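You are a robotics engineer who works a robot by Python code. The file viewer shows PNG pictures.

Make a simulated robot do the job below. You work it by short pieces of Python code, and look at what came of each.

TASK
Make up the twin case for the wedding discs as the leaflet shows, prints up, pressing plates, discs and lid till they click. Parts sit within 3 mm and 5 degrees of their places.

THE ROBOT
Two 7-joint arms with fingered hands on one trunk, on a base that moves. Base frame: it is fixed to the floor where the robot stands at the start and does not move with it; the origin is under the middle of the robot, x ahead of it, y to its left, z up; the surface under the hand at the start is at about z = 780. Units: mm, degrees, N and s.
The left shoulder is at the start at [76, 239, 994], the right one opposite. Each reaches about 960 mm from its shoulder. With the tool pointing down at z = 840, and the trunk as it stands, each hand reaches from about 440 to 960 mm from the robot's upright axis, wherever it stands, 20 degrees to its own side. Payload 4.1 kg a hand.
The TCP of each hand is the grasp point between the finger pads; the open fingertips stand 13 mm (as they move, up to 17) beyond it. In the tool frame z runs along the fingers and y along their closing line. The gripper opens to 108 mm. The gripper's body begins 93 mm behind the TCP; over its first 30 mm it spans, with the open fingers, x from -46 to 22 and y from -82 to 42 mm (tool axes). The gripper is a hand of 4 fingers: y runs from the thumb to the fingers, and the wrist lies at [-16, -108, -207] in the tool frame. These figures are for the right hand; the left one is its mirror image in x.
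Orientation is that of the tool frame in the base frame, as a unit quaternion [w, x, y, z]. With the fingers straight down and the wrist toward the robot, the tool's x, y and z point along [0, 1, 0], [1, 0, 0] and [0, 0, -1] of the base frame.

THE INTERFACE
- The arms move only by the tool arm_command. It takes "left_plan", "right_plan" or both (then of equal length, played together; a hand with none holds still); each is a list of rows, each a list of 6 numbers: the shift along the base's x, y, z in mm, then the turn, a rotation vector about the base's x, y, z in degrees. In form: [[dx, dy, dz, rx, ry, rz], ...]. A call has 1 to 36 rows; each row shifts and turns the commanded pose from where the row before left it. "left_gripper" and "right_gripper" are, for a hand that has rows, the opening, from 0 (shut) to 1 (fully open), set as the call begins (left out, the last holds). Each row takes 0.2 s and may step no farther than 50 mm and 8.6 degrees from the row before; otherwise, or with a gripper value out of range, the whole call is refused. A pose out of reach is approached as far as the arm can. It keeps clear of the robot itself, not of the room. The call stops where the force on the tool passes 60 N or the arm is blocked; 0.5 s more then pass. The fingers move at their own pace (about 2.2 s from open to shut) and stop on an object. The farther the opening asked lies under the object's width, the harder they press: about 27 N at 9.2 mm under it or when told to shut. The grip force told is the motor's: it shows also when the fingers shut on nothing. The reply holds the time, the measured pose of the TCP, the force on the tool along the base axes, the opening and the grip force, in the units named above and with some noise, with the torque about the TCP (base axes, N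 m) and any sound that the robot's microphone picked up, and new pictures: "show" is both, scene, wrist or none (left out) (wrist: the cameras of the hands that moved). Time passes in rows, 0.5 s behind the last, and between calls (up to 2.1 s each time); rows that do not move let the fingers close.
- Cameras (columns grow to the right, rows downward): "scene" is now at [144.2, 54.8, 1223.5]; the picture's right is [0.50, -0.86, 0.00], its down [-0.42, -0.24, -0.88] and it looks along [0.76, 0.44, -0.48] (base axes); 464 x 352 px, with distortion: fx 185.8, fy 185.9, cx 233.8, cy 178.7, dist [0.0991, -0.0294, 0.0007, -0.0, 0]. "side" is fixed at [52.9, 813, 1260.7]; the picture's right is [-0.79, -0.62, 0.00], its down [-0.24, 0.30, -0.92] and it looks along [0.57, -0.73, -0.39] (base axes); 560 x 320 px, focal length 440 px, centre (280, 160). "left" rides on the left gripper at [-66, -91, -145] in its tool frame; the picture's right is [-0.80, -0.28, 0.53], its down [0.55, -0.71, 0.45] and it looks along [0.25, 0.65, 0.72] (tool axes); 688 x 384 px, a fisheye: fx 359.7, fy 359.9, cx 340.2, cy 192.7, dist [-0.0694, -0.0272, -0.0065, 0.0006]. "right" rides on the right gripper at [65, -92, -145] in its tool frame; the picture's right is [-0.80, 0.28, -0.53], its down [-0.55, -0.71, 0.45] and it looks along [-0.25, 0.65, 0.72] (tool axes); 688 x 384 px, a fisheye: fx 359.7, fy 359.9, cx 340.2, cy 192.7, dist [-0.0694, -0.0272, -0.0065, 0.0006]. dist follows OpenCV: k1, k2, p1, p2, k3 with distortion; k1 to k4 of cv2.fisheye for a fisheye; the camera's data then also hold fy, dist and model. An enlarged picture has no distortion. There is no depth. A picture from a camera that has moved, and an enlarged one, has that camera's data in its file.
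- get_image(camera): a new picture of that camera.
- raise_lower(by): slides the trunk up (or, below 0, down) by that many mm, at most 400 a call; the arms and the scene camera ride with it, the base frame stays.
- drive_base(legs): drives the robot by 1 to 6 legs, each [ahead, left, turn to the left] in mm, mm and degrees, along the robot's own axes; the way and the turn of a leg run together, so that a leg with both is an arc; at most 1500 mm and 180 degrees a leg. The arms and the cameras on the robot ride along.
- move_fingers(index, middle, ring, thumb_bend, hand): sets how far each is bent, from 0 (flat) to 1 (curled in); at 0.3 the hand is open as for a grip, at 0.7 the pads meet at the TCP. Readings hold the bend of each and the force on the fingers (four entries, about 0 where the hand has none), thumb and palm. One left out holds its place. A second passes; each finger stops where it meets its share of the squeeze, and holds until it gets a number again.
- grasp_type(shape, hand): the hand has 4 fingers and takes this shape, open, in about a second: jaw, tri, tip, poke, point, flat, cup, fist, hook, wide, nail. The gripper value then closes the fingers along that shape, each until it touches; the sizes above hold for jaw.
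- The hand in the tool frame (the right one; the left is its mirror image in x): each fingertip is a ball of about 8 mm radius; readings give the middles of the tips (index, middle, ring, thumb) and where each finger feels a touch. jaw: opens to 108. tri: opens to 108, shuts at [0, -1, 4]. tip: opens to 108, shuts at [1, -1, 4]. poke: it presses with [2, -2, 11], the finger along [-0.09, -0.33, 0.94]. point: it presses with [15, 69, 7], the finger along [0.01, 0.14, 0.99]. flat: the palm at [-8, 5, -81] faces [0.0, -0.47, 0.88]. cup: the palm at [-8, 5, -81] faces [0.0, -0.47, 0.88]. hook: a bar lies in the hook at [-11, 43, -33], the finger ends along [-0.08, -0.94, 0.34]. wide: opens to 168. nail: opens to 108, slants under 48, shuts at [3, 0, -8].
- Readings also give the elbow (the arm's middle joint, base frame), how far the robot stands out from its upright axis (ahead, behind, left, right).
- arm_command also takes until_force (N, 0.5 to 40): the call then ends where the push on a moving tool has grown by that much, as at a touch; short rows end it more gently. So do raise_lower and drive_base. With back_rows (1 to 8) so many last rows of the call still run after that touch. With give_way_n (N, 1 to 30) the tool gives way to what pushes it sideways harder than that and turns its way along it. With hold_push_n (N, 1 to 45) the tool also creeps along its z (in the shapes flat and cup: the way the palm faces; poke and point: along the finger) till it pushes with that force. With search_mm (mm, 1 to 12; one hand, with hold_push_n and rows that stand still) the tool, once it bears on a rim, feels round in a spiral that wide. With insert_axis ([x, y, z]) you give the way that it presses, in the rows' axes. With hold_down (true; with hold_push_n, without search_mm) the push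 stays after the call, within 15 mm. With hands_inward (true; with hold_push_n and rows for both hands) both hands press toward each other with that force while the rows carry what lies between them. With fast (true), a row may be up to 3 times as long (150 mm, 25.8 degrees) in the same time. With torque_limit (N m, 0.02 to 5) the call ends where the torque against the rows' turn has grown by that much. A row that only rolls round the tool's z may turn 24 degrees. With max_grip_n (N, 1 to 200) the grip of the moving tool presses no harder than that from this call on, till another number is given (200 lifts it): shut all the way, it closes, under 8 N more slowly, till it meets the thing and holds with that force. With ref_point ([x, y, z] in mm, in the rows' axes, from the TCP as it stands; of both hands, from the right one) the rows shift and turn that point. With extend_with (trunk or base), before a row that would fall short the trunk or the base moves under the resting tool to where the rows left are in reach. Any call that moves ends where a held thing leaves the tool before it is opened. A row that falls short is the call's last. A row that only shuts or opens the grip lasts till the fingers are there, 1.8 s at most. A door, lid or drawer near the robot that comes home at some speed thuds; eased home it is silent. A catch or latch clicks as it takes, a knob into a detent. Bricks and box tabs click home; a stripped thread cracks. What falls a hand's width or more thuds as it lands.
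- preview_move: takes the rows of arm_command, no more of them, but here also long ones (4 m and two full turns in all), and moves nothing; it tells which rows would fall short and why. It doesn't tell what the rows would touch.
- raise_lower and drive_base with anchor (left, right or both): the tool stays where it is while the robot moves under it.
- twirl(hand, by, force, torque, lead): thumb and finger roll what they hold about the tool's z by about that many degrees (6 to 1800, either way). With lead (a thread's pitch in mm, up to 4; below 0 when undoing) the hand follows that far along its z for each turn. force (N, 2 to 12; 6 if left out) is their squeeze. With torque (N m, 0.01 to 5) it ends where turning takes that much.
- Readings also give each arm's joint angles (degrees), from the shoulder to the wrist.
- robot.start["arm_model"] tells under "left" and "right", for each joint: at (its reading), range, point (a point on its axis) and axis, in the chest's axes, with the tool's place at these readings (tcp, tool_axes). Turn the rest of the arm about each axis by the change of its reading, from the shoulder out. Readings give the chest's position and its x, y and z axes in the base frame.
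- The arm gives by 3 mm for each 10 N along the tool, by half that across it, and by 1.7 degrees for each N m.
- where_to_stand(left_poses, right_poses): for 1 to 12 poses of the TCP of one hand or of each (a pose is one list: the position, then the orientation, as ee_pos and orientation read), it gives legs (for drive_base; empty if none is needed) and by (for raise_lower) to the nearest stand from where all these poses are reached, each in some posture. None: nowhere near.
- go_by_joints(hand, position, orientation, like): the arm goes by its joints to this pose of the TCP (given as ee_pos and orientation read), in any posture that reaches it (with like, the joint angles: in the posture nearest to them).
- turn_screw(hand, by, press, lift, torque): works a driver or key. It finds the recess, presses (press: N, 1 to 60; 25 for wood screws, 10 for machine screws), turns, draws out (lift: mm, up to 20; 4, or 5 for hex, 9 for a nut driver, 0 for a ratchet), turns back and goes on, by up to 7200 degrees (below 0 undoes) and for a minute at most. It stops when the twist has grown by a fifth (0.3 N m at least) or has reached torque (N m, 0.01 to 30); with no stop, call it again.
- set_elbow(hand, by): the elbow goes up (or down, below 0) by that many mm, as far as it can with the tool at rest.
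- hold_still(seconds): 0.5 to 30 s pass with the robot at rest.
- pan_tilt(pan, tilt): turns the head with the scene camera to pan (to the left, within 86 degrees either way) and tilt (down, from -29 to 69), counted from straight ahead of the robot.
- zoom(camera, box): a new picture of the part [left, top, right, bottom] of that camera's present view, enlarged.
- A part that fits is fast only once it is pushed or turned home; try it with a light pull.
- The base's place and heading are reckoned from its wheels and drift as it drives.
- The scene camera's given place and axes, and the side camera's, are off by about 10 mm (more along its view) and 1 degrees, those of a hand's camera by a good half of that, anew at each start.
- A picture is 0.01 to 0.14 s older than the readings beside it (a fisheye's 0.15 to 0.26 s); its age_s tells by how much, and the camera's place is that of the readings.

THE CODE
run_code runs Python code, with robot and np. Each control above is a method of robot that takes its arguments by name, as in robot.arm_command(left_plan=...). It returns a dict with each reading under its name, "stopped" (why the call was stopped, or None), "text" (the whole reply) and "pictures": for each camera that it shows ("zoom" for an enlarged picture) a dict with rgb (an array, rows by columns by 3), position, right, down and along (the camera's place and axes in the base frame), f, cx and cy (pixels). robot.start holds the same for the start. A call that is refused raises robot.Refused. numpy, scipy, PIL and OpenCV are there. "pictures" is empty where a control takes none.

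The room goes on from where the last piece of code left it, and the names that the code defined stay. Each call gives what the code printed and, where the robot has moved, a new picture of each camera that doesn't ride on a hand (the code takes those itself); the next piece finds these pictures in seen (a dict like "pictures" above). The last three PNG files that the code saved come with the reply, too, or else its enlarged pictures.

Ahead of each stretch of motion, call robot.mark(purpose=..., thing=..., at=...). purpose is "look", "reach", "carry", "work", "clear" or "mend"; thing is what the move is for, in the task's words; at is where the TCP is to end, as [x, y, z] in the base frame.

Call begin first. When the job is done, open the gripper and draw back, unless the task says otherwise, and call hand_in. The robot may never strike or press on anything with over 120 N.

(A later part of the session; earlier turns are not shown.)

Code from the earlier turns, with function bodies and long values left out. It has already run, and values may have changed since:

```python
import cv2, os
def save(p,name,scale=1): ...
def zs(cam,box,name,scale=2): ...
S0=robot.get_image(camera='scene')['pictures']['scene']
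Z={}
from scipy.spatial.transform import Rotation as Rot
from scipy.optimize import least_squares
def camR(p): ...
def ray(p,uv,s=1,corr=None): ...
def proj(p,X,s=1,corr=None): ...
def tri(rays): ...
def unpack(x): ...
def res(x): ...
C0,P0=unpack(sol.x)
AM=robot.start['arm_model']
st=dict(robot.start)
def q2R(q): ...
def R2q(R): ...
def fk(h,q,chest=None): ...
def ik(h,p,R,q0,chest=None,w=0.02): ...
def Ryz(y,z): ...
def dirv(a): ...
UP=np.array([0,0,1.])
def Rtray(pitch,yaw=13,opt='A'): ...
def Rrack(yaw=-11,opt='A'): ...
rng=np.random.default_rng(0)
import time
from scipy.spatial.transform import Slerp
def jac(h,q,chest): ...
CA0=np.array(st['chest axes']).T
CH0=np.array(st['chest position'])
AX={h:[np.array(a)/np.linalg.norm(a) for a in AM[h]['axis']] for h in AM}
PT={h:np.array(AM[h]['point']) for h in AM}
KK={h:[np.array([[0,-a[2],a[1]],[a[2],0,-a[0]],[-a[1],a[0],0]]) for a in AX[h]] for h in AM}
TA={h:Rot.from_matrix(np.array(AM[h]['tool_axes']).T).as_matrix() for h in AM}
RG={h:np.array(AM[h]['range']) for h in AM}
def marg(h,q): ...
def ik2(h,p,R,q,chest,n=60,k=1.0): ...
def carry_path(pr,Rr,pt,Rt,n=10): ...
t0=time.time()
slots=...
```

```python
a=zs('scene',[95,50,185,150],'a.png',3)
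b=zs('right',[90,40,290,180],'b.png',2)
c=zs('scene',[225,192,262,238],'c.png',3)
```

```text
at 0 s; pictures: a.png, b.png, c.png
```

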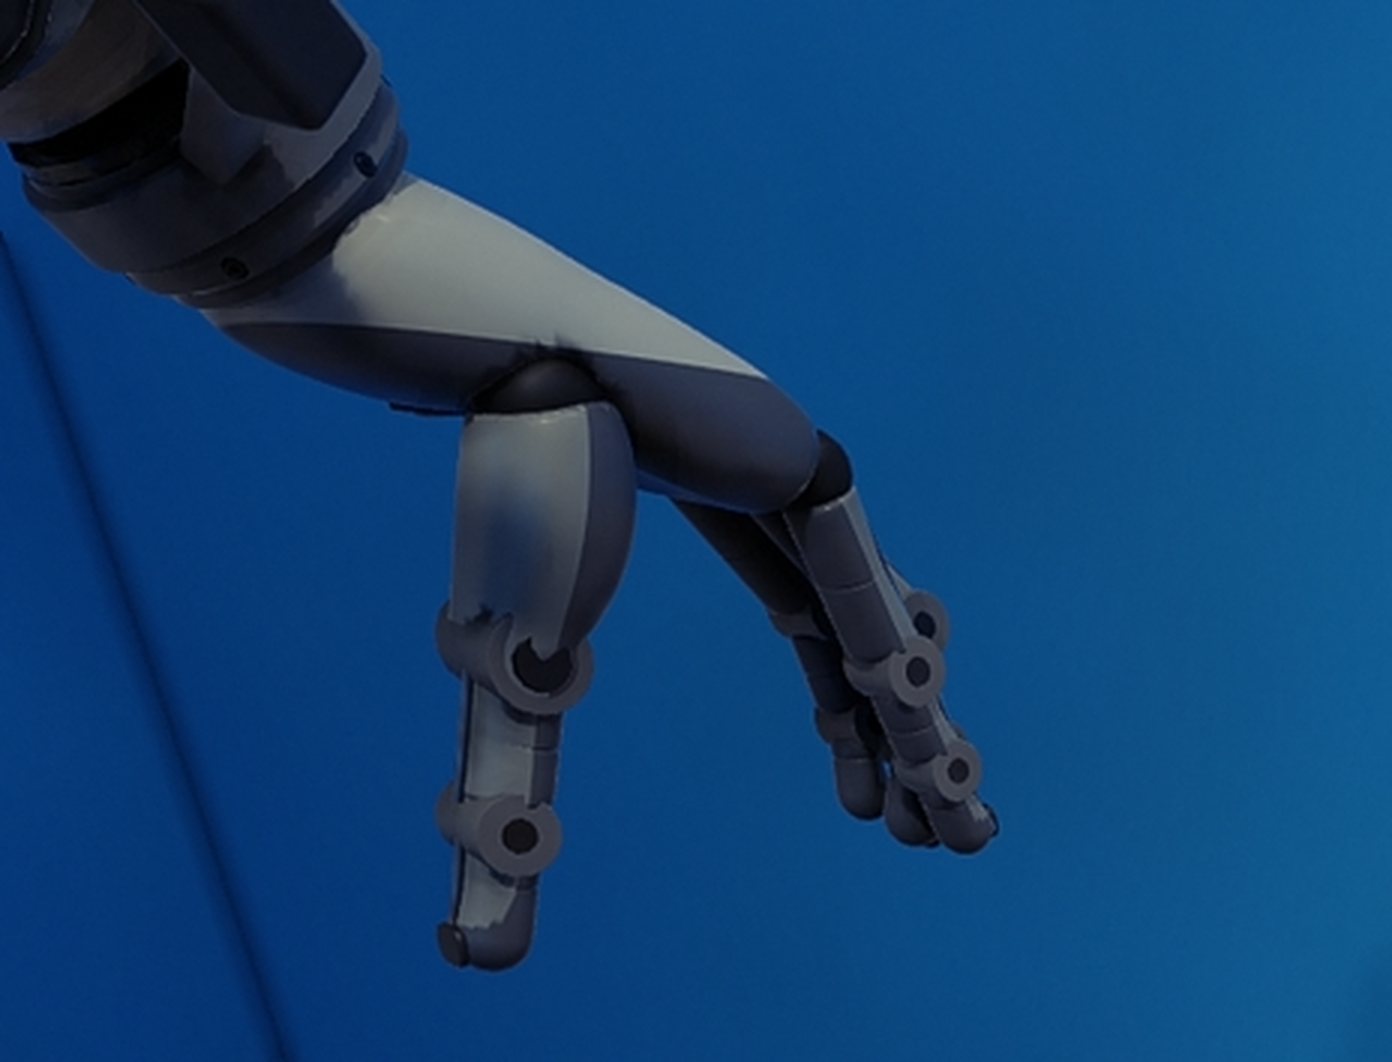

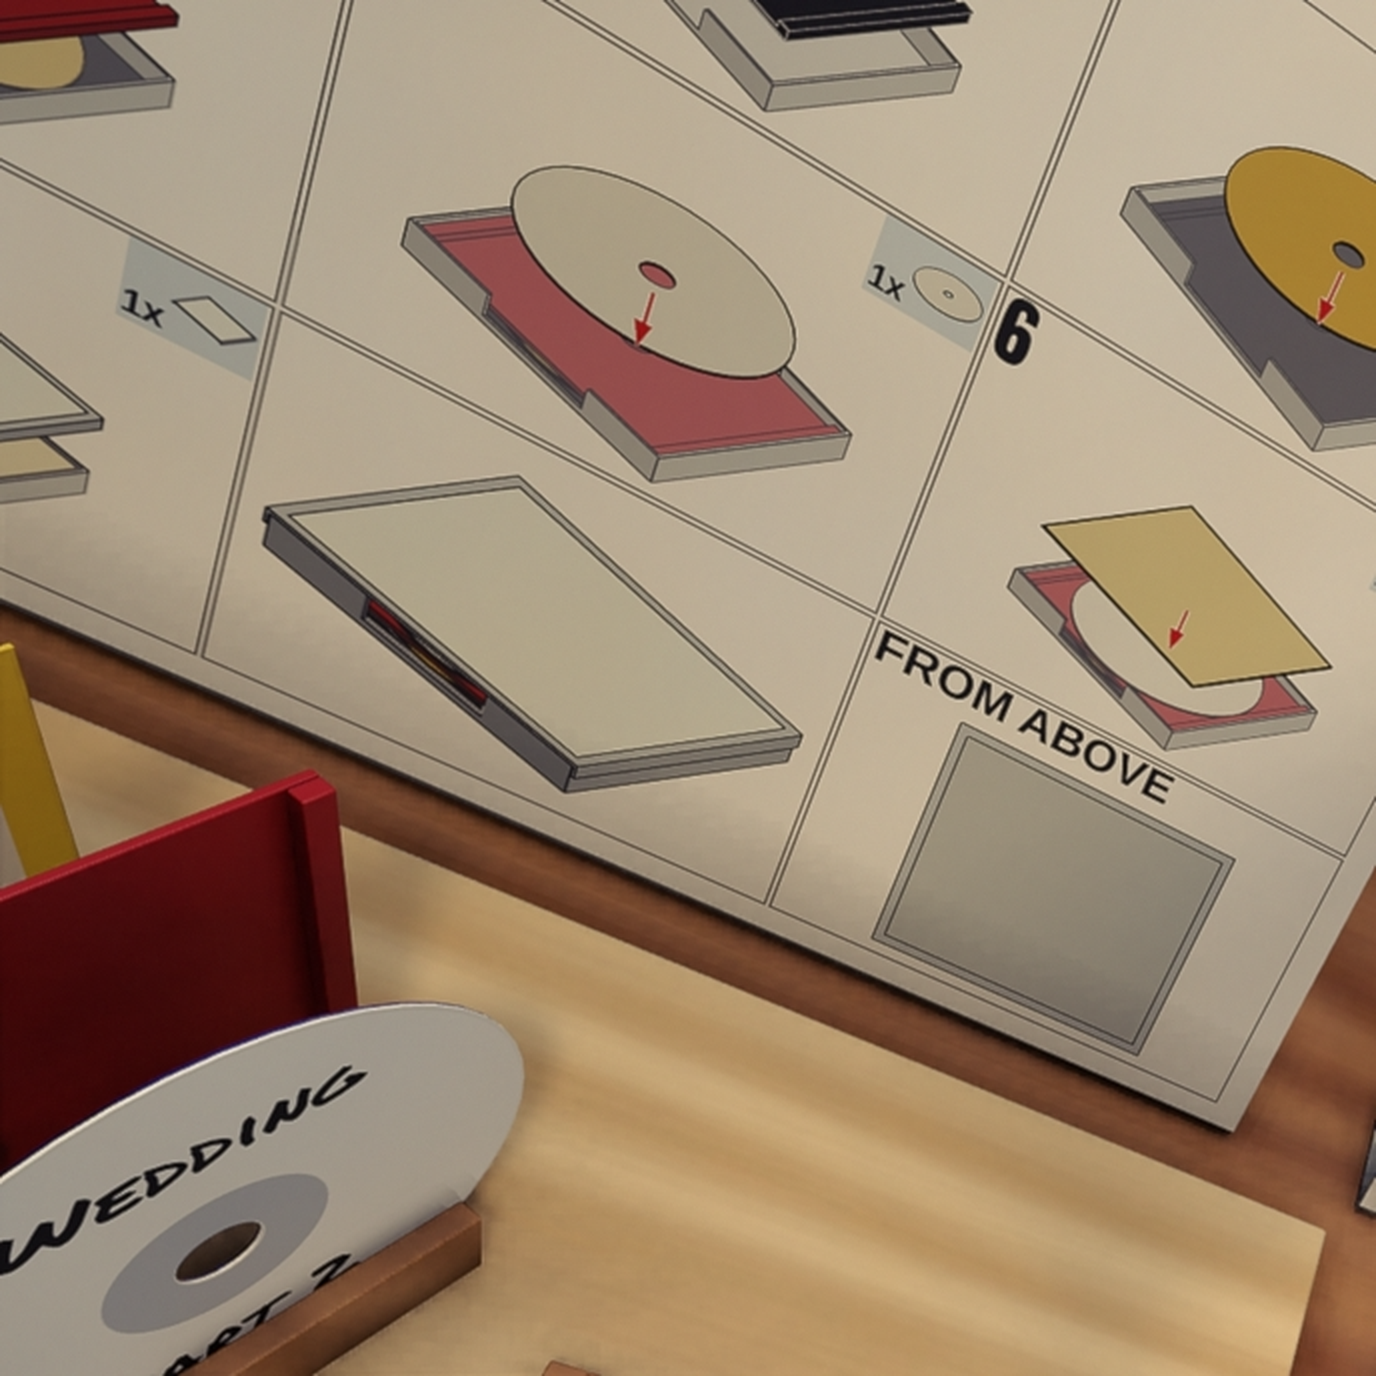

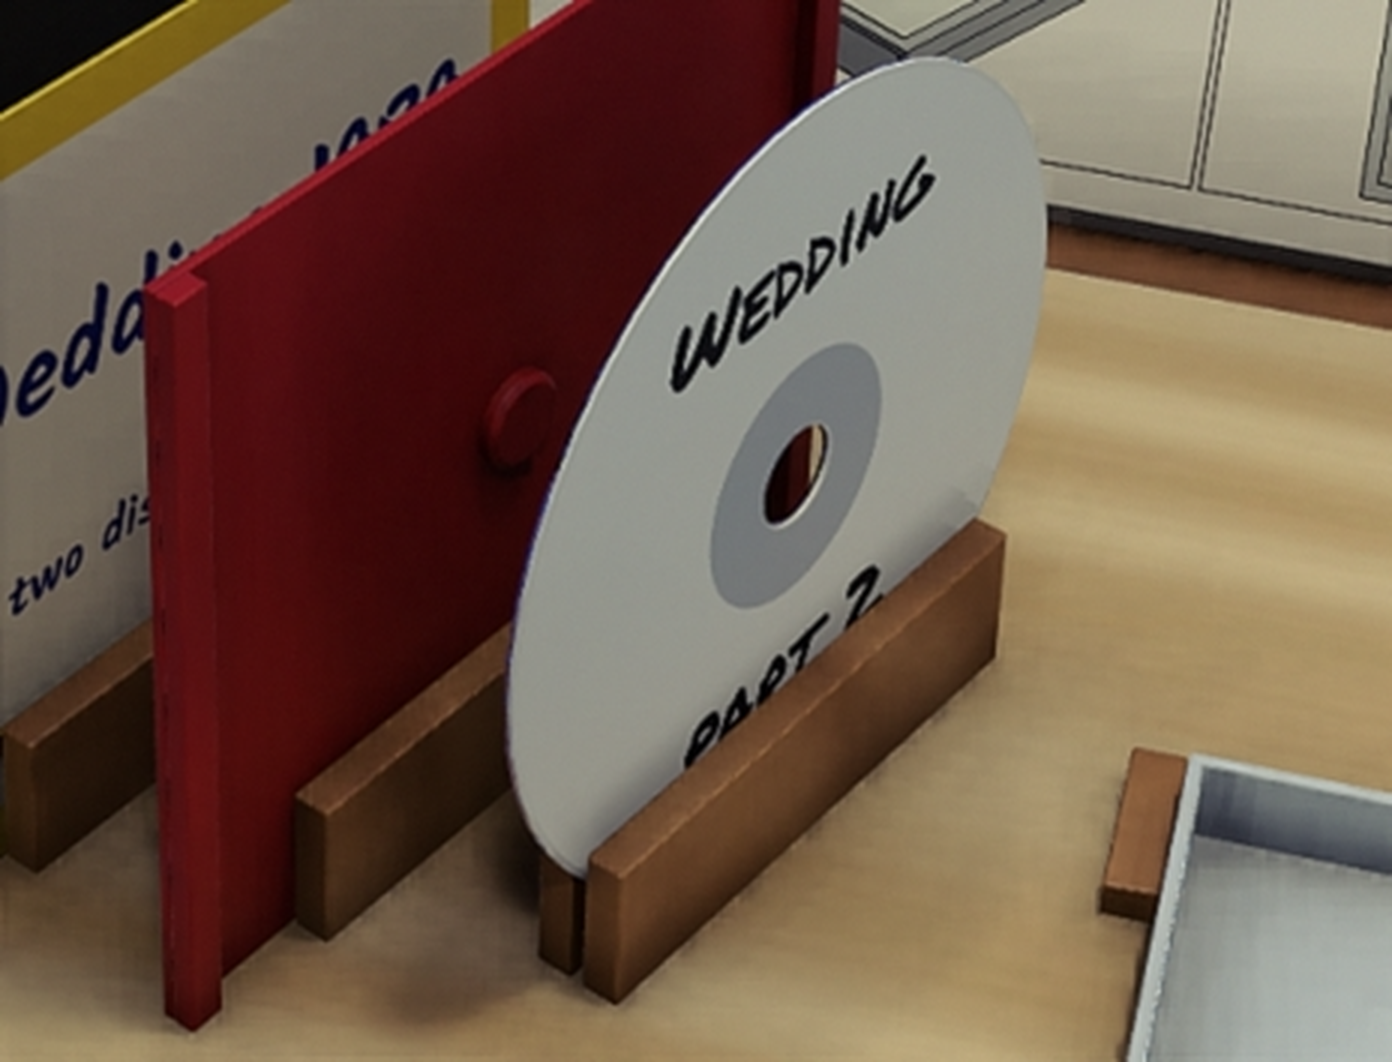

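```python
def spheres(h,p,R,elbow=None):
    s=1 if h=='right' else -1
    caps=[((-12,15,-75),(-16,-55,-135),35),((-16,-60,-145),(-16,-108,-207),48),((70,-100,-155),(-16,-108,-190),22),((0,-45,-100),(0,-20,-20),16),((-10,30,-70),(-10,25,-25),24)]
    out=[]
    for a,b,r in caps:
        for t in np.linspace(0,1,4):
            c=(np.array(a)*(1-t)+np.array(b)*t)*[s,1,1]; out.append(np.append(p+R@c,r))
    if elbow is not None:
        w=p+R@np.array([-16*s,-108,-207])
        for t in np.linspace(0,1,7): out.append(np.append(w*(1-t)+elbow*t,58))
    return np.array(out)
def clear(A,B): return (np.linalg.norm(A[:,None,:3]-B[None,:,:3],axis=2)-A[:,None,3]-B[None,:,3]).min()
Ls=np.vstack([spheres('left',np.array([500,96,z]),Rtray(pp),np.array([425,330,1185.])) for pp,z in ((20,825),(35,815))])
def Rpoke(yaw,lean,side=0):
    R=Ryz(dirv(yaw),-UP); return Rot.from_rotvec(np.radians(side)*R[:,1]).as_matrix()@Rot.from_rotvec(-np.radians(lean)*R[:,0]).as_matrix()@R
print(Rpoke(0,19)@[-.09,-.33,.94], Rpoke(0,0,10)[:,2])
for yaw in (45,60,80,103,125):
  for lean in (10,20):
    R=Rpoke(yaw,lean); p=np.array([595,108,792.])-R@[2,-2,11]; sols=[]
    for k in range(6):
        q0=[AM['right']['at'],[112,5,-80,72,102,-47,12],[119,3,-106,53,-29,41,153]][k] if k<3 else rng.uniform(*RG['right'].T)
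        q,e,pts=ik2('right',p,R,q0,CH0,n=70)
        if e<1 and marg('right',q)>8 and not any(np.abs(q-s).max()<20 for s in sols):
            sols.append(q); print(yaw,lean,k,q.round(),'m',round(marg('right',q)),'clear',round(clear(Ls,spheres('right',p,R,pts[3]))),'elbow',pts[3].round())
```

```text
[-0.  -0.1 -1. ] [ 0.   0.2 -1. ]
45 10 0 [  97.   38.  -87.   98. -116.   42. -128.] m 44 clear -32 elbow [ 459. -319. 1090.]
45 10 1 [ 92.  39. -93. 116.  39. -47.  77.] m 28 clear -32 elbow [ 460. -337. 1056.]
45 10 5 [ 61.  25. -55. 115.  38. -77.  45.] m 29 clear -32 elbow [ 434. -310.  851.]
45 20 0 [  86.   40.  -77.  106. -134.   45. -121.] m 30 clear -37 elbow [ 457. -353. 1033.]
45 20 1 [ 84.  41. -91. 119.  21. -48.  84.] m 25 clear -37 elbow [ 454. -363. 1010.]
45 20 2 [  98.   41. -108.  117.   11.  -39.  105.] m 27 clear -37 elbow [ 453. -339. 1092.]
60 10 0 [  97.   39.  -94.   92.  -91.   27. -161.] m 11 clear -10 elbow [ 456. -328. 1095.]
60 10 1 [ 91.  41. -92. 113.  51. -34.  56.] m 31 clear -10 elbow [ 456. -350. 1058.]
60 10 2 [ 113.   36. -124.  105.    5.   -8.  116.] m 23 clear -10 elbow [ 438. -288. 1175.]
60 20 0 [ 103.   41. -101.   99. -118.   14. -131.] m 41 clear 1 elbow [ 447. -330. 1126.]
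60 20 1 [ 83.  43. -90. 115.  30. -30.  66.] m 29 clear 1 elbow [ 447. -381. 1011.]
60 20 2 [ 101.   42. -114.  108.   -6.  -16.  114.] m 33 clear 1 elbow [ 447. -344. 1111.]
80 10 1 [ 90.  40. -86. 107.  88. -30.   7.] m 37 clear 37 elbow [ 457. -347. 1054.]
80 10 2 [  99.   39. -106.   88.  -34.   21.  130.] m 41 clear 37 elbow [ 457. -323. 1097.]
80 10 4 [ 126.   23. -131.   86. -141.  -23.  -94.] m 16 clear 37 elbow [ 411. -183. 1230.]
80 20 1 [ 88.  44. -89. 110.  81. -17.  10.] m 34 clear 54 elbow [ 449. -373. 1045.]
80 20 2 [ 88.  42. -96.  91. -35.  17. 123.] m 49 clear 54 elbow [ 452. -365. 1039.]
80 20 5 [ 59.  31. -49. 109.  73. -54.  -3.] m 35 clear 54 elbow [ 424. -353.  856.]
103 10 1 [ 81.  33. -66.  92. 112. -55. -36.] m 52 clear 69 elbow [ 466. -320.  989.]
103 10 2 [ 89.  33. -91.  73. -36.  49. 109.] m 56 clear 69 elbow [ 469. -308. 1027.]
103 10 4 [  99.   34. -109.   78.  -11.   41.   94.] m 38 clear 69 elbow [ 465. -293. 1088.]
103 20 1 [ 73.  33. -58.  92. 114. -54. -42.] m 50 clear 71 elbow [ 455. -339.  942.]
103 20 2 [ 81.  35. -84.  74. -32.  48. 102.] m 58 clear 71 elbow [ 462. -333.  985.]
125 10 1 [ 82.  24. -60.  75. 122. -76. -62.] m 39 clear 65 elbow [ 474. -263.  979.]
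125 10 2 [ 90.  25. -92.  57. -28.  71.  87.] m 44 clear 65 elbow [ 476. -253. 1019.]
125 10 3 [ 70.  14. -36.  76. 101. -93. -55.] m 22 clear 65 elbow [ 458. -231.  892.]
125 20 1 [ 76.  23. -52.  71. 125. -80. -66.] m 35 clear 67 elbow [ 469. -268.  943.]
125 20 2 [ 86.  25. -90.  55. -21.  73.  82.] m 42 clear 67 elbow [ 475. -262.  991.]
125 20 4 [ 113.   14. -132.   53. -150.  -76. -112.] m 14 clear 67 elbow [ 450. -148. 1132.]
at 0 s; pictures: none, as the robot has not moved
```

```python
ph=np.array([551.6,351,1000.])
for q0 in ([130,72,-120,96,-84,101,-67],[110,72,-100,100,-90,105,-65]):
  for k in (1,0):
    qg,e,pts=ik2('left',ph,Rrack(),q0,CH0,n=60,k=k); print(qg.round(),e,pts[3])
qg,e,pts=ik2('left',ph,Rrack(),[130,72,-120,96,-84,101,-67],CH0,n=60)
qa=np.array(AM['left']['at'])
for s in np.linspace(0,1,9):
    P,B,J,pts=jac('left',qa+(qg-qa)*s,CH0); print(P.round(),B[:,2].round(2).tolist(),pts[5].round(),pts[3].round())
Rr_=Rpoke(100,15); pr_=np.array([590,0,900.])
qr,e,pts=ik2('right',pr_,Rr_,[89,33,-91,73,-36,49,109],CH0,n=60); print(qr.round(),e)
qa=np.array(AM['right']['at'])
for s in np.linspace(0,1,9):
    P,B,J,pts=jac('right',qa+(qr-qa)*s,CH0); print(P.round(),pts[5].round(),pts[3].round())
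def onplane(p,uv,s,z,corr=None):
    o,d=ray(p,uv,s,corr); return o+d*(z-o[2])/d[2]
print('drum box', tri([ray(Z['s_all'],(1212,601),3,C0['s']),ray(Z['l_tray'],(713,918),2,C0['l'])]), tri([ray(Z['s_all'],(1285,897),3,C0['s']),ray(Z['l_tray'],(1300,947),2,C0['l'])]))
print('post',tri([ray(Z['l_tray'],(1064,716),2,C0['l']),(lambda o,d:(o,d))(*ray(dict(S0),cv2.undistortPoints(np.array([[[1136/3,693/3]]]),np.array([[S0['f'],0,S0['cx']],[0,S0['fy'],S0['cy']],[0,0,1]]),S0['dist'],P=np.array([[S0['f'],0,S0['cx']],[0,S0['f'],S0['cy']],[0,0,1]]))[0,0],1,C0['s']))]))
```

```text
[ 134.   72. -121.   98.  -85.   99.  -65.] 1.767132652830569e-13 [ 273.2  467.5 1265.1]
[ 132.   72. -119.   98.  -86.  100.  -64.] 3.1946905892065985e-13 [ 274.7  470.2 1261.1]
[ 134.   72. -121.   98.  -85.   99.  -65.] 4.1920155521034833e-13 [ 273.2  467.5 1265.1]
[118.  75. -98.  99. -93. 110. -64.] 2.974074719796855e-13 [ 293.2  494.5 1215.4]
[ 461.  489. 1092.] [0.0, 0.0, -1.0] [ 352.  505. 1299.] [ 115.  614. 1075.]
[ 574.  508. 1156.] [0.47, 0.17, -0.86] [ 382.  508. 1290.] [ 147.  612. 1062.]
[ 647.  487. 1247.] [0.82, 0.33, -0.46] [ 415.  487. 1283.] [ 184.  605. 1059.]
[ 671.  399. 1329.] [0.96, 0.28, 0.09] [ 447.  443. 1278.] [ 222.  592. 1069.]
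[ 651.  254. 1349.] [0.85, -0.11, 0.52] [ 472.  384. 1271.] [ 256.  573. 1091.]
[ 607.  119. 1273.] [0.55, -0.67, 0.5] [ 489.  320. 1259.] [ 282.  549. 1125.]
[ 572.   77. 1125.] [0.25, -0.97, -0.04] [ 499.  268. 1239.] [ 295.  523. 1168.]
[ 563.  172. 1001.] [0.09, -0.7, -0.71] [ 507.  241. 1218.] [ 293.  495. 1216.]
[ 552.  351. 1000.] [-0.0, -0.0, -1.0] [ 515.  248. 1207.] [ 273.  468. 1265.]
[ 89.  52. -84.  85. -32.  54. 110.] 2.6034280732626098e-12
[ 558.   37. 1035.] [ 450.   21. 1242.] [ 428. -307. 1190.]
[ 556.   54. 1012.] [ 474.    5. 1226.] [ 432. -320. 1174.]
[561.  64. 997.] [ 498.  -12. 1209.] [ 435. -334. 1159.]
[573.  64. 983.] [ 523.  -31. 1191.] [ 436. -348. 1143.]
[586.  55. 966.] [ 547.  -51. 1171.] [ 436. -362. 1127.]
[595.  38. 945.] [ 570.  -73. 1150.] [ 436. -375. 1111.]
[597.  21. 924.] [ 593.  -98. 1126.] [ 434. -389. 1096.]
[592.   7. 908.] [ 614. -124. 1100.] [ 430. -402. 1081.]
[590.   0. 900.] [ 634. -153. 1072.] [ 426. -416. 1066.]
drum box [720.7   2.5 821.4] [525.1 -41.6 823.3]
post [ 666.8 -100.8  859.7]
at 0 s; pictures: none, as the robot has not moved
```

```python
CMD={}
def upd(r,show=True,h=None):
    st.update({k:v for k,v in r.items() if k not in('pictures',)})
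    if show:
        print('t',r.get('clock'),'stopped:',r['stopped'])
        for hh in ([h] if h else ['left','right']):
            if hh+'_ee_pos' in r: print(' ',hh,r[hh+'_ee_pos'],'F',r[hh+'_ft_force'],'gap',r.get(hh+'_finger_gap'),'grip',r.get(hh+'_finger_force'),'ff',r.get(hh+'_finger forces'),'q',np.round(r[hh+'_joint angles']).astype(int).tolist())
        known=('clock','left_','right_','trunk','robot x','stands','chest','head pan')
        for ln in r['text'].split('\n'):
            if not ln.startswith(known) and ln.strip(): print('  >',ln)
    return r
def pose(h): return np.array(st[h+'_ee_pos'],float),q2R(st[h+'_orientation'])
RP=Rpoke(100,15); STANDBY=np.array([645,-15,880.])
robot.mark(purpose='reach',thing='case tray, to steady and press the black plate',at=STANDBY.tolist())
r=upd(robot.grasp_type(shape='poke',hand='right'),h='right')
qr,e,pts=ik2('right',STANDBY,RP,[89,33,-91,73,-36,49,109],CH0,n=60); print(qr,e)
r=upd(robot.go_by_joints(hand='right',position=STANDBY.tolist(),orientation=R2q(RP),like=qr.tolist()),h='right')
CMD['right']=(STANDBY.copy(),RP.copy())
print(r['text'])
```

```text
t 1.6 stopped: None
  right [561.1, 38.2, 1033.0] F [0.0, -0.2, 0.8] gap 0.0 grip 0.2 ff [0.0, 0.1, 0.0, 0.1, 0.1, 0.1] q [110, 40, -65, 93, -100, 96, -104]
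[ 87.   47.  -84.9  71.2 -29.5  60.8 102.5] 2.4914350315775703e-13
t 5.8 stopped: None
  right [645.2, -14.4, 877.9] F [-0.5, -0.5, -0.2] gap 0.0 grip 0.0 ff [0.1, 0.0, 0.1, 0.1, 0.0, 0.0] q [88, 47, -86, 72, -29, 60, 103]
clock: 5.8
left_ee_pos: [463.0, 490.9, 1089.5]
left_orientation: [0.001, 0.708, 0.707, -0.001]
left_ft_force: [0.2, -0.8, 1.1]
left_wrist_torque: [-0.03, 0.03, 0.02]
left_finger_gap: 107.6
left_finger_force: 0.1
left_shape: jaw
left_bend: [0.3, 0.3, 0.3, 0.3]
left_finger forces: [0.0, 0.0, 0.0, 0.0, 0.0, 0.0]
left_fingertips: [[-8.8, 61.3, 4.4], [10.3, 62.3, 4.7], [27.9, 61.8, -0.5], [6.0, -61.0, 1.5]]
left_joint angles: [16.5, 98.5, 30.3, 116.5, 99.0, -95.6, 34.7]
left_elbow: [115.7, 617.8, 1071.9]
right_ee_pos: [645.2, -14.4, 877.9]
right_orientation: [-0.013, -0.086, 0.988, 0.129]
right_ft_force: [-0.5, -0.5, -0.2]
right_wrist_torque: [-0.01, 0.02, -0.01]
right_finger_gap: 0.0
right_finger_force: 0.0
right_shape: poke
right_bend: [0.71, 0.93, 0.95, 1.0]
right_finger forces: [0.1, 0.0, 0.1, 0.1, 0.0, 0.0]
right_fingertips: [[1.0, 1.1, 3.2], [-10.5, -3.8, -51.3], [-27.3, -7.8, -59.7], [6.3, -2.7, -43.6]]
right_joint angles: [87.6, 47.4, -85.5, 71.9, -29.0, 60.4, 102.6]
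right_elbow: [434.6, -393.5, 1048.5]
trunk travel left (down, up): [-500.0, 440.0]
robot x, y, heading: [-0.8, -0.7, 0.0]
stands out: [765.0, 289.0, 687.0, 473.0]
chest position: [2.8, 1.2, 991.2]
chest axes: [[1.0, 0.0, -0.0037], [0.0, 1.0, -0.0014], [0.0037, 0.0014, 1.0]]
head pan, tilt: [30.2, 28.6]
at 6 s; pictures: scene, side
```

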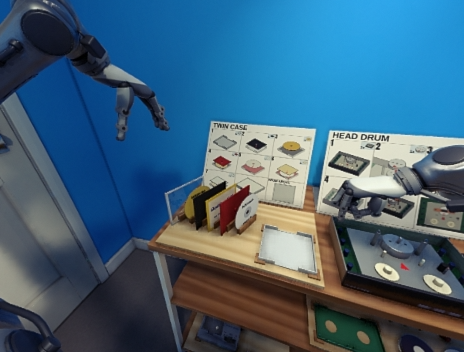

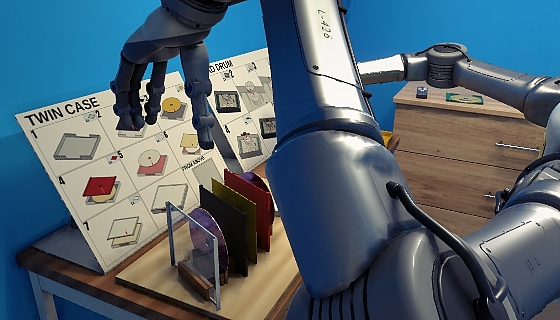

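```python
ph=np.array([551.6,351,985.])
robot.mark(purpose='reach',thing='black plate',at=[551.6,351,897])
qg,e,pts=ik2('left',ph,Rrack(),[130,72,-120,96,-84,101,-67],CH0,n=60)
r=upd(robot.go_by_joints(hand='left',position=ph.tolist(),orientation=R2q(Rrack()),like=qg.tolist()),h='left')
CMD['left']=(ph.copy(),Rrack())
L1=robot.get_image(camera='left')['pictures']['left']; R1=robot.get_image(camera='right')['pictures']['right']
save(L1,'a.png',2); save(R1,'b.png',2)
```

```text
t 12.6 stopped: None
  left [552.6, 349.9, 984.4] F [0.7, -0.8, 0.6] gap 105.8 grip 0.1 ff [0.1, 0.0, 0.0, 0.1, 0.1, 0.0] q [130, 74, -117, 100, -87, 100, -63]
at 13 s; pictures: scene, side, a.png, b.png
```

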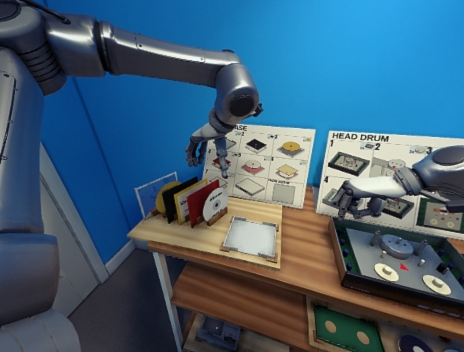

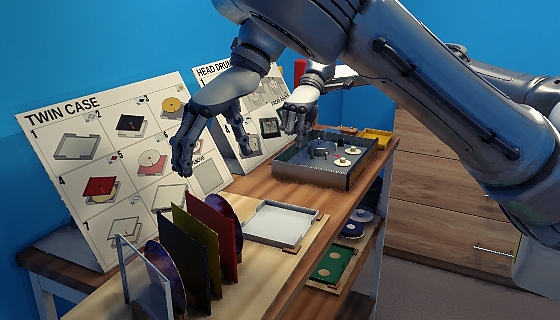

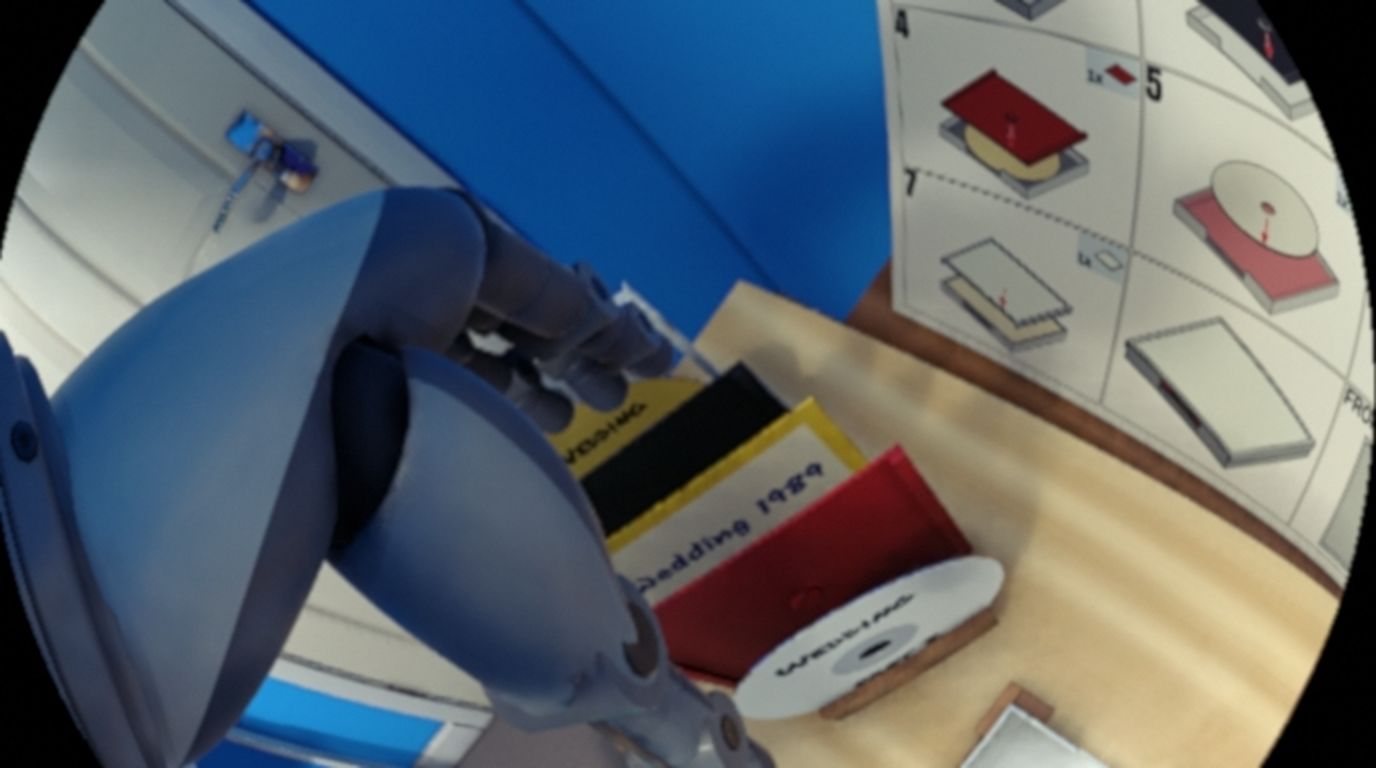

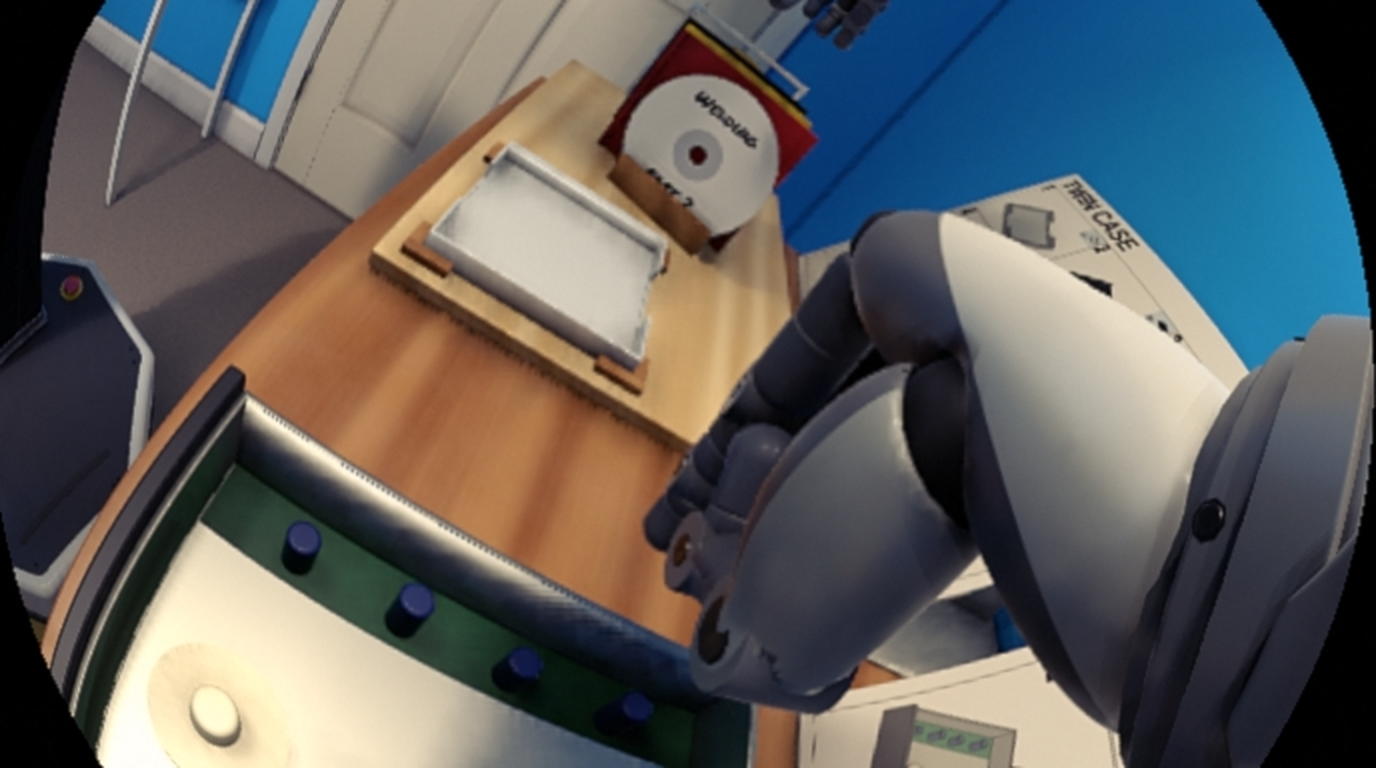

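```python
print(r['text'])
Z['s_all2']=zs('scene',[115,150,305,290],'a.png',3)
Z['d_all2']=zs('side',[60,160,340,320],'b.png',3)
Z['r_all2']=zs('right',[175,5,420,235],'c.png',2)
```

```text
clock: 12.6
left_ee_pos: [552.6, 349.9, 984.4]
left_orientation: [0.001, 0.098, 0.995, 0.0]
left_ft_force: [0.7, -0.8, 0.6]
left_wrist_torque: [0.0, 0.02, 0.0]
left_finger_gap: 105.8
left_finger_force: 0.1
left_shape: jaw
left_bend: [0.3, 0.3, 0.3, 0.31]
left_finger forces: [0.1, 0.0, 0.0, 0.1, 0.1, 0.0]
left_fingertips: [[-8.8, 61.3, 4.4], [9.1, 62.2, 3.7], [27.4, 62.9, -0.1], [6.0, -61.0, 1.5]]
left_joint angles: [130.2, 73.5, -116.8, 100.4, -87.3, 100.3, -62.7]
left_elbow: [276.5, 476.4, 1249.3]
right_ee_pos: [645.9, -14.4, 879.4]
right_orientation: [-0.012, -0.087, 0.988, 0.129]
right_ft_force: [0.7, 0.5, 0.5]
right_wrist_torque: [-0.01, 0.01, 0.03]
right_finger_gap: 0.0
right_finger_force: 0.0
right_shape: poke
right_bend: [0.71, 0.93, 0.95, 1.0]
right_finger forces: [0.1, 0.0, 0.0, 0.0, 0.0, 0.0]
right_fingertips: [[1.0, 1.1, 3.2], [-10.5, -3.8, -51.3], [-27.3, -7.8, -59.7], [6.3, -2.7, -43.6]]
right_joint angles: [87.1, 47.2, -84.5, 71.7, -30.0, 60.6, 103.0]
right_elbow: [441.6, -393.8, 1047.9]
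trunk travel left (down, up): [-500.0, 440.0]
robot x, y, heading: [-0.8, -0.7, 0.0]
stands out: [766.0, 289.0, 562.0, 474.0]
chest position: [3.9, 0.2, 993.6]
chest axes: [[1.0, 0.0, -0.0045], [0.0, 1.0, -0.0006], [0.0045, 0.0006, 1.0]]
head pan, tilt: [30.2, 28.6]
at 13 s; pictures: a.png, b.png, c.png
```

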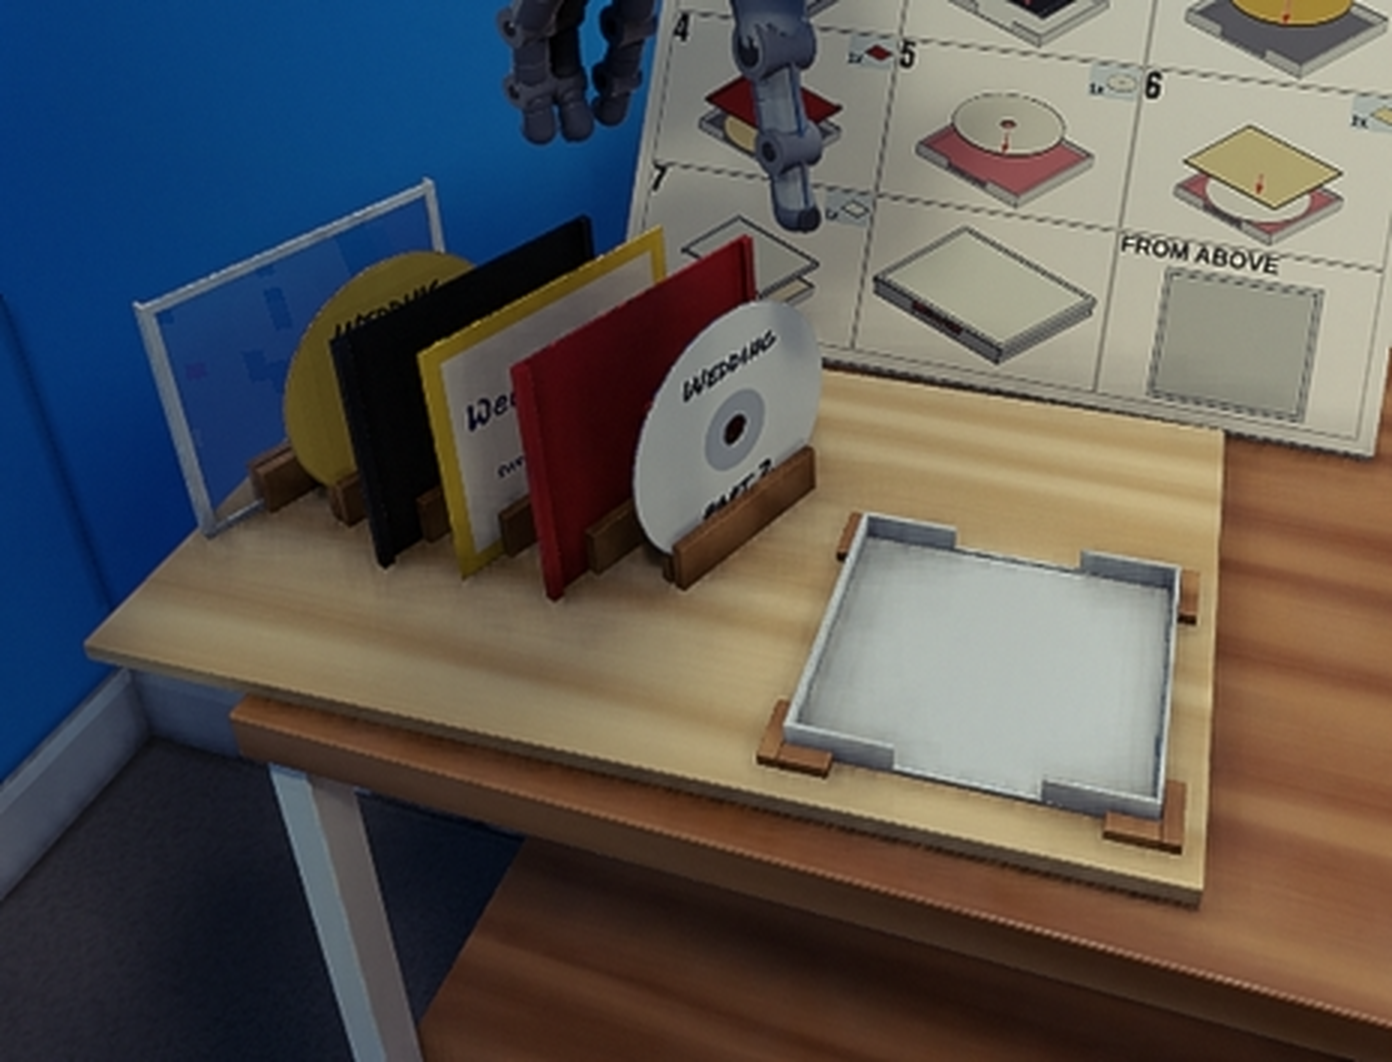

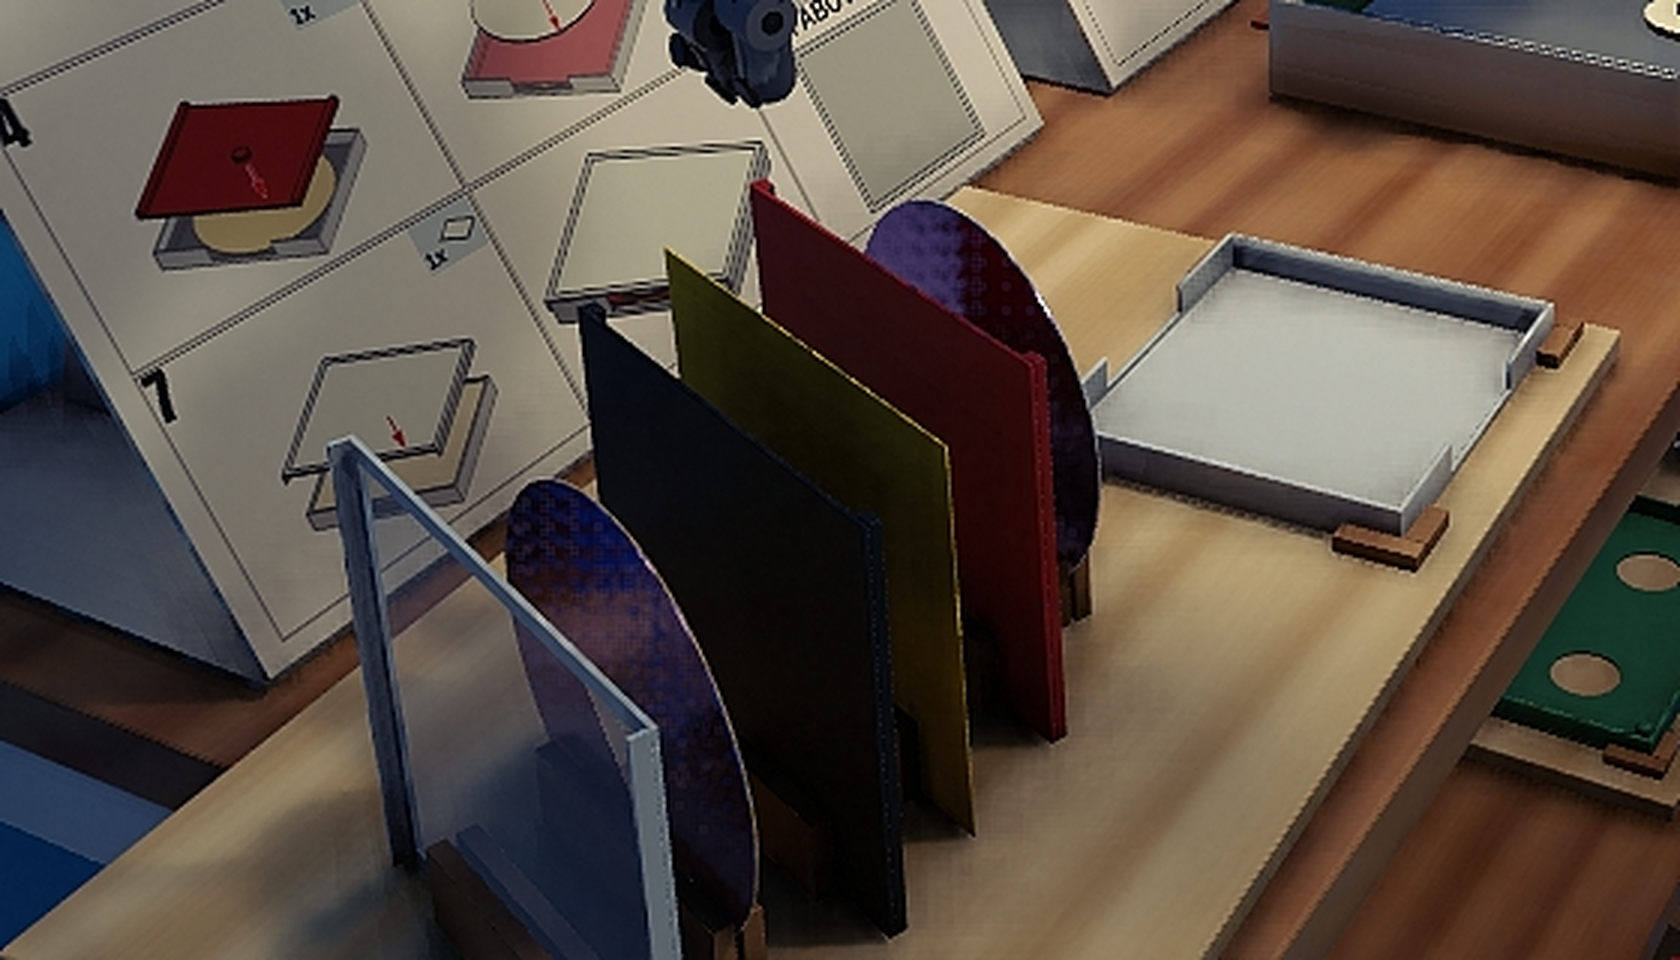

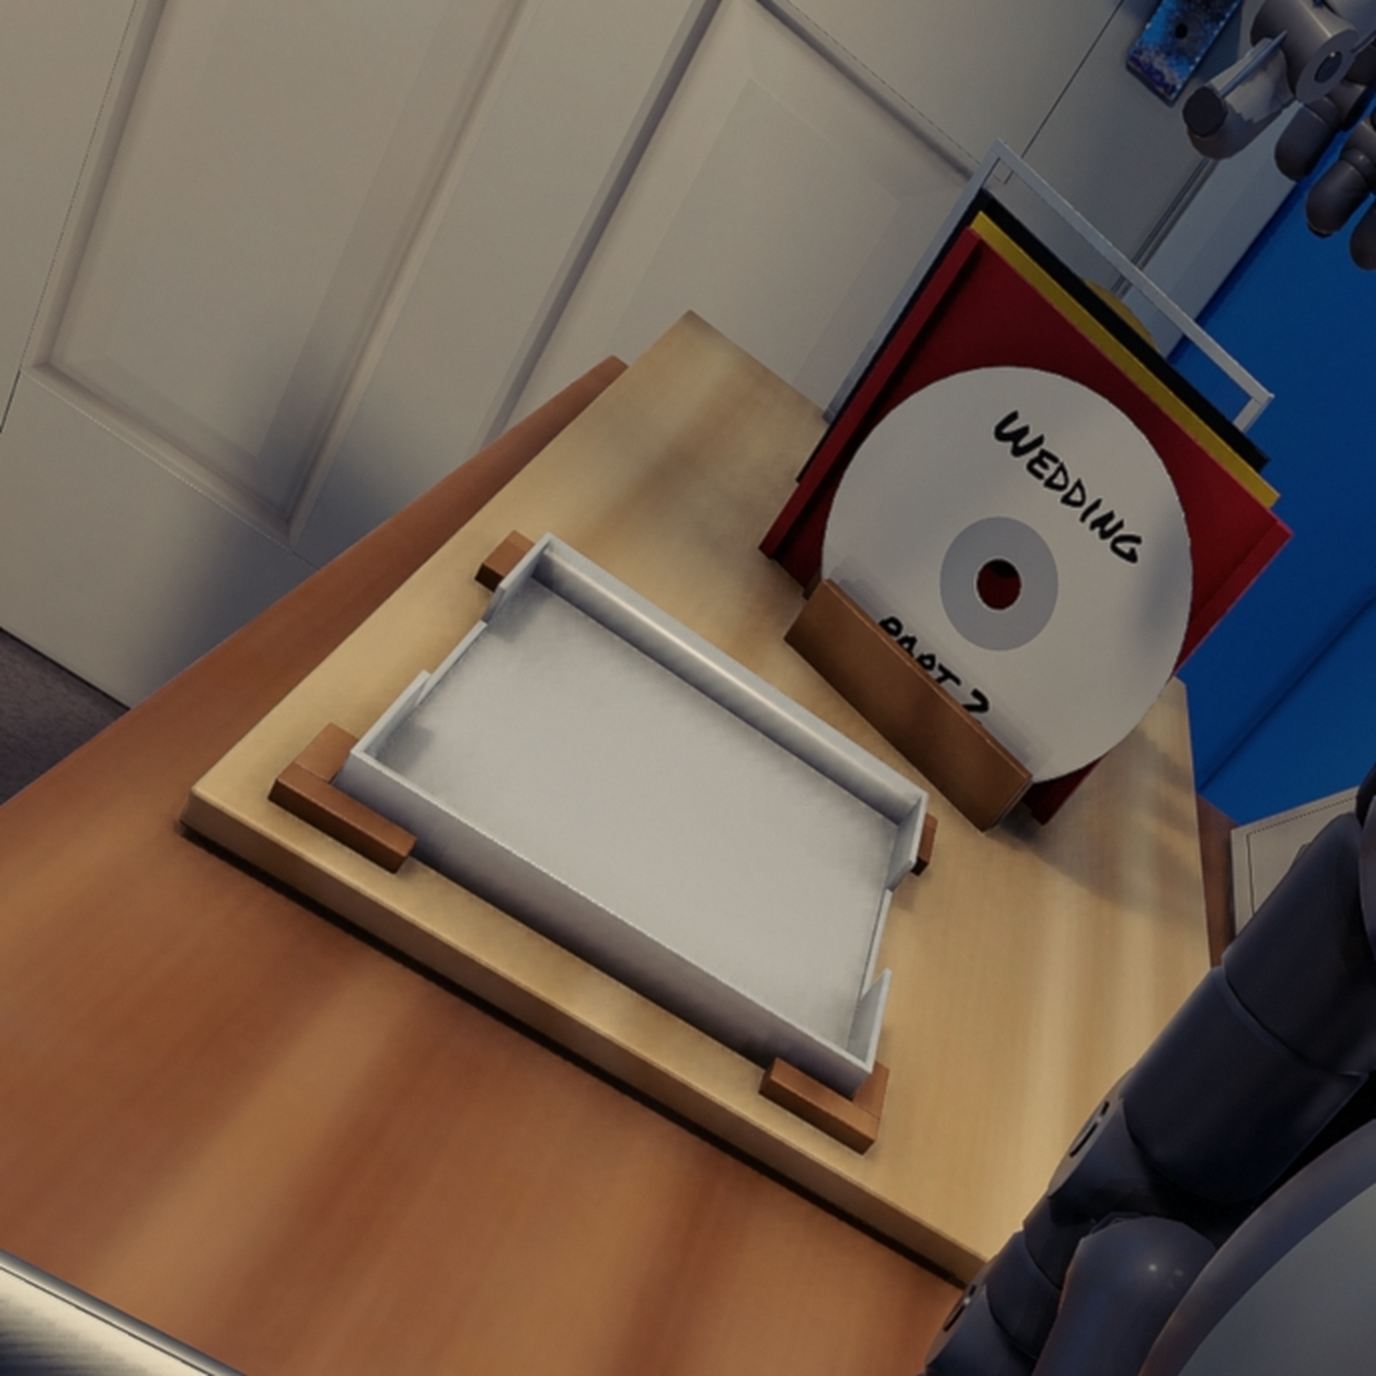

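```python
Z['l_2']=zs('left',[290,125,580,384],'a.png',2)
Z['s_tray2']=zs('scene',[212,205,292,278],'b.png',3)
Z['d_tray2']=zs('side',[232,188,342,262],'c.png',3)
```

```text
at 13 s; pictures: a.png, b.png, c.png
```

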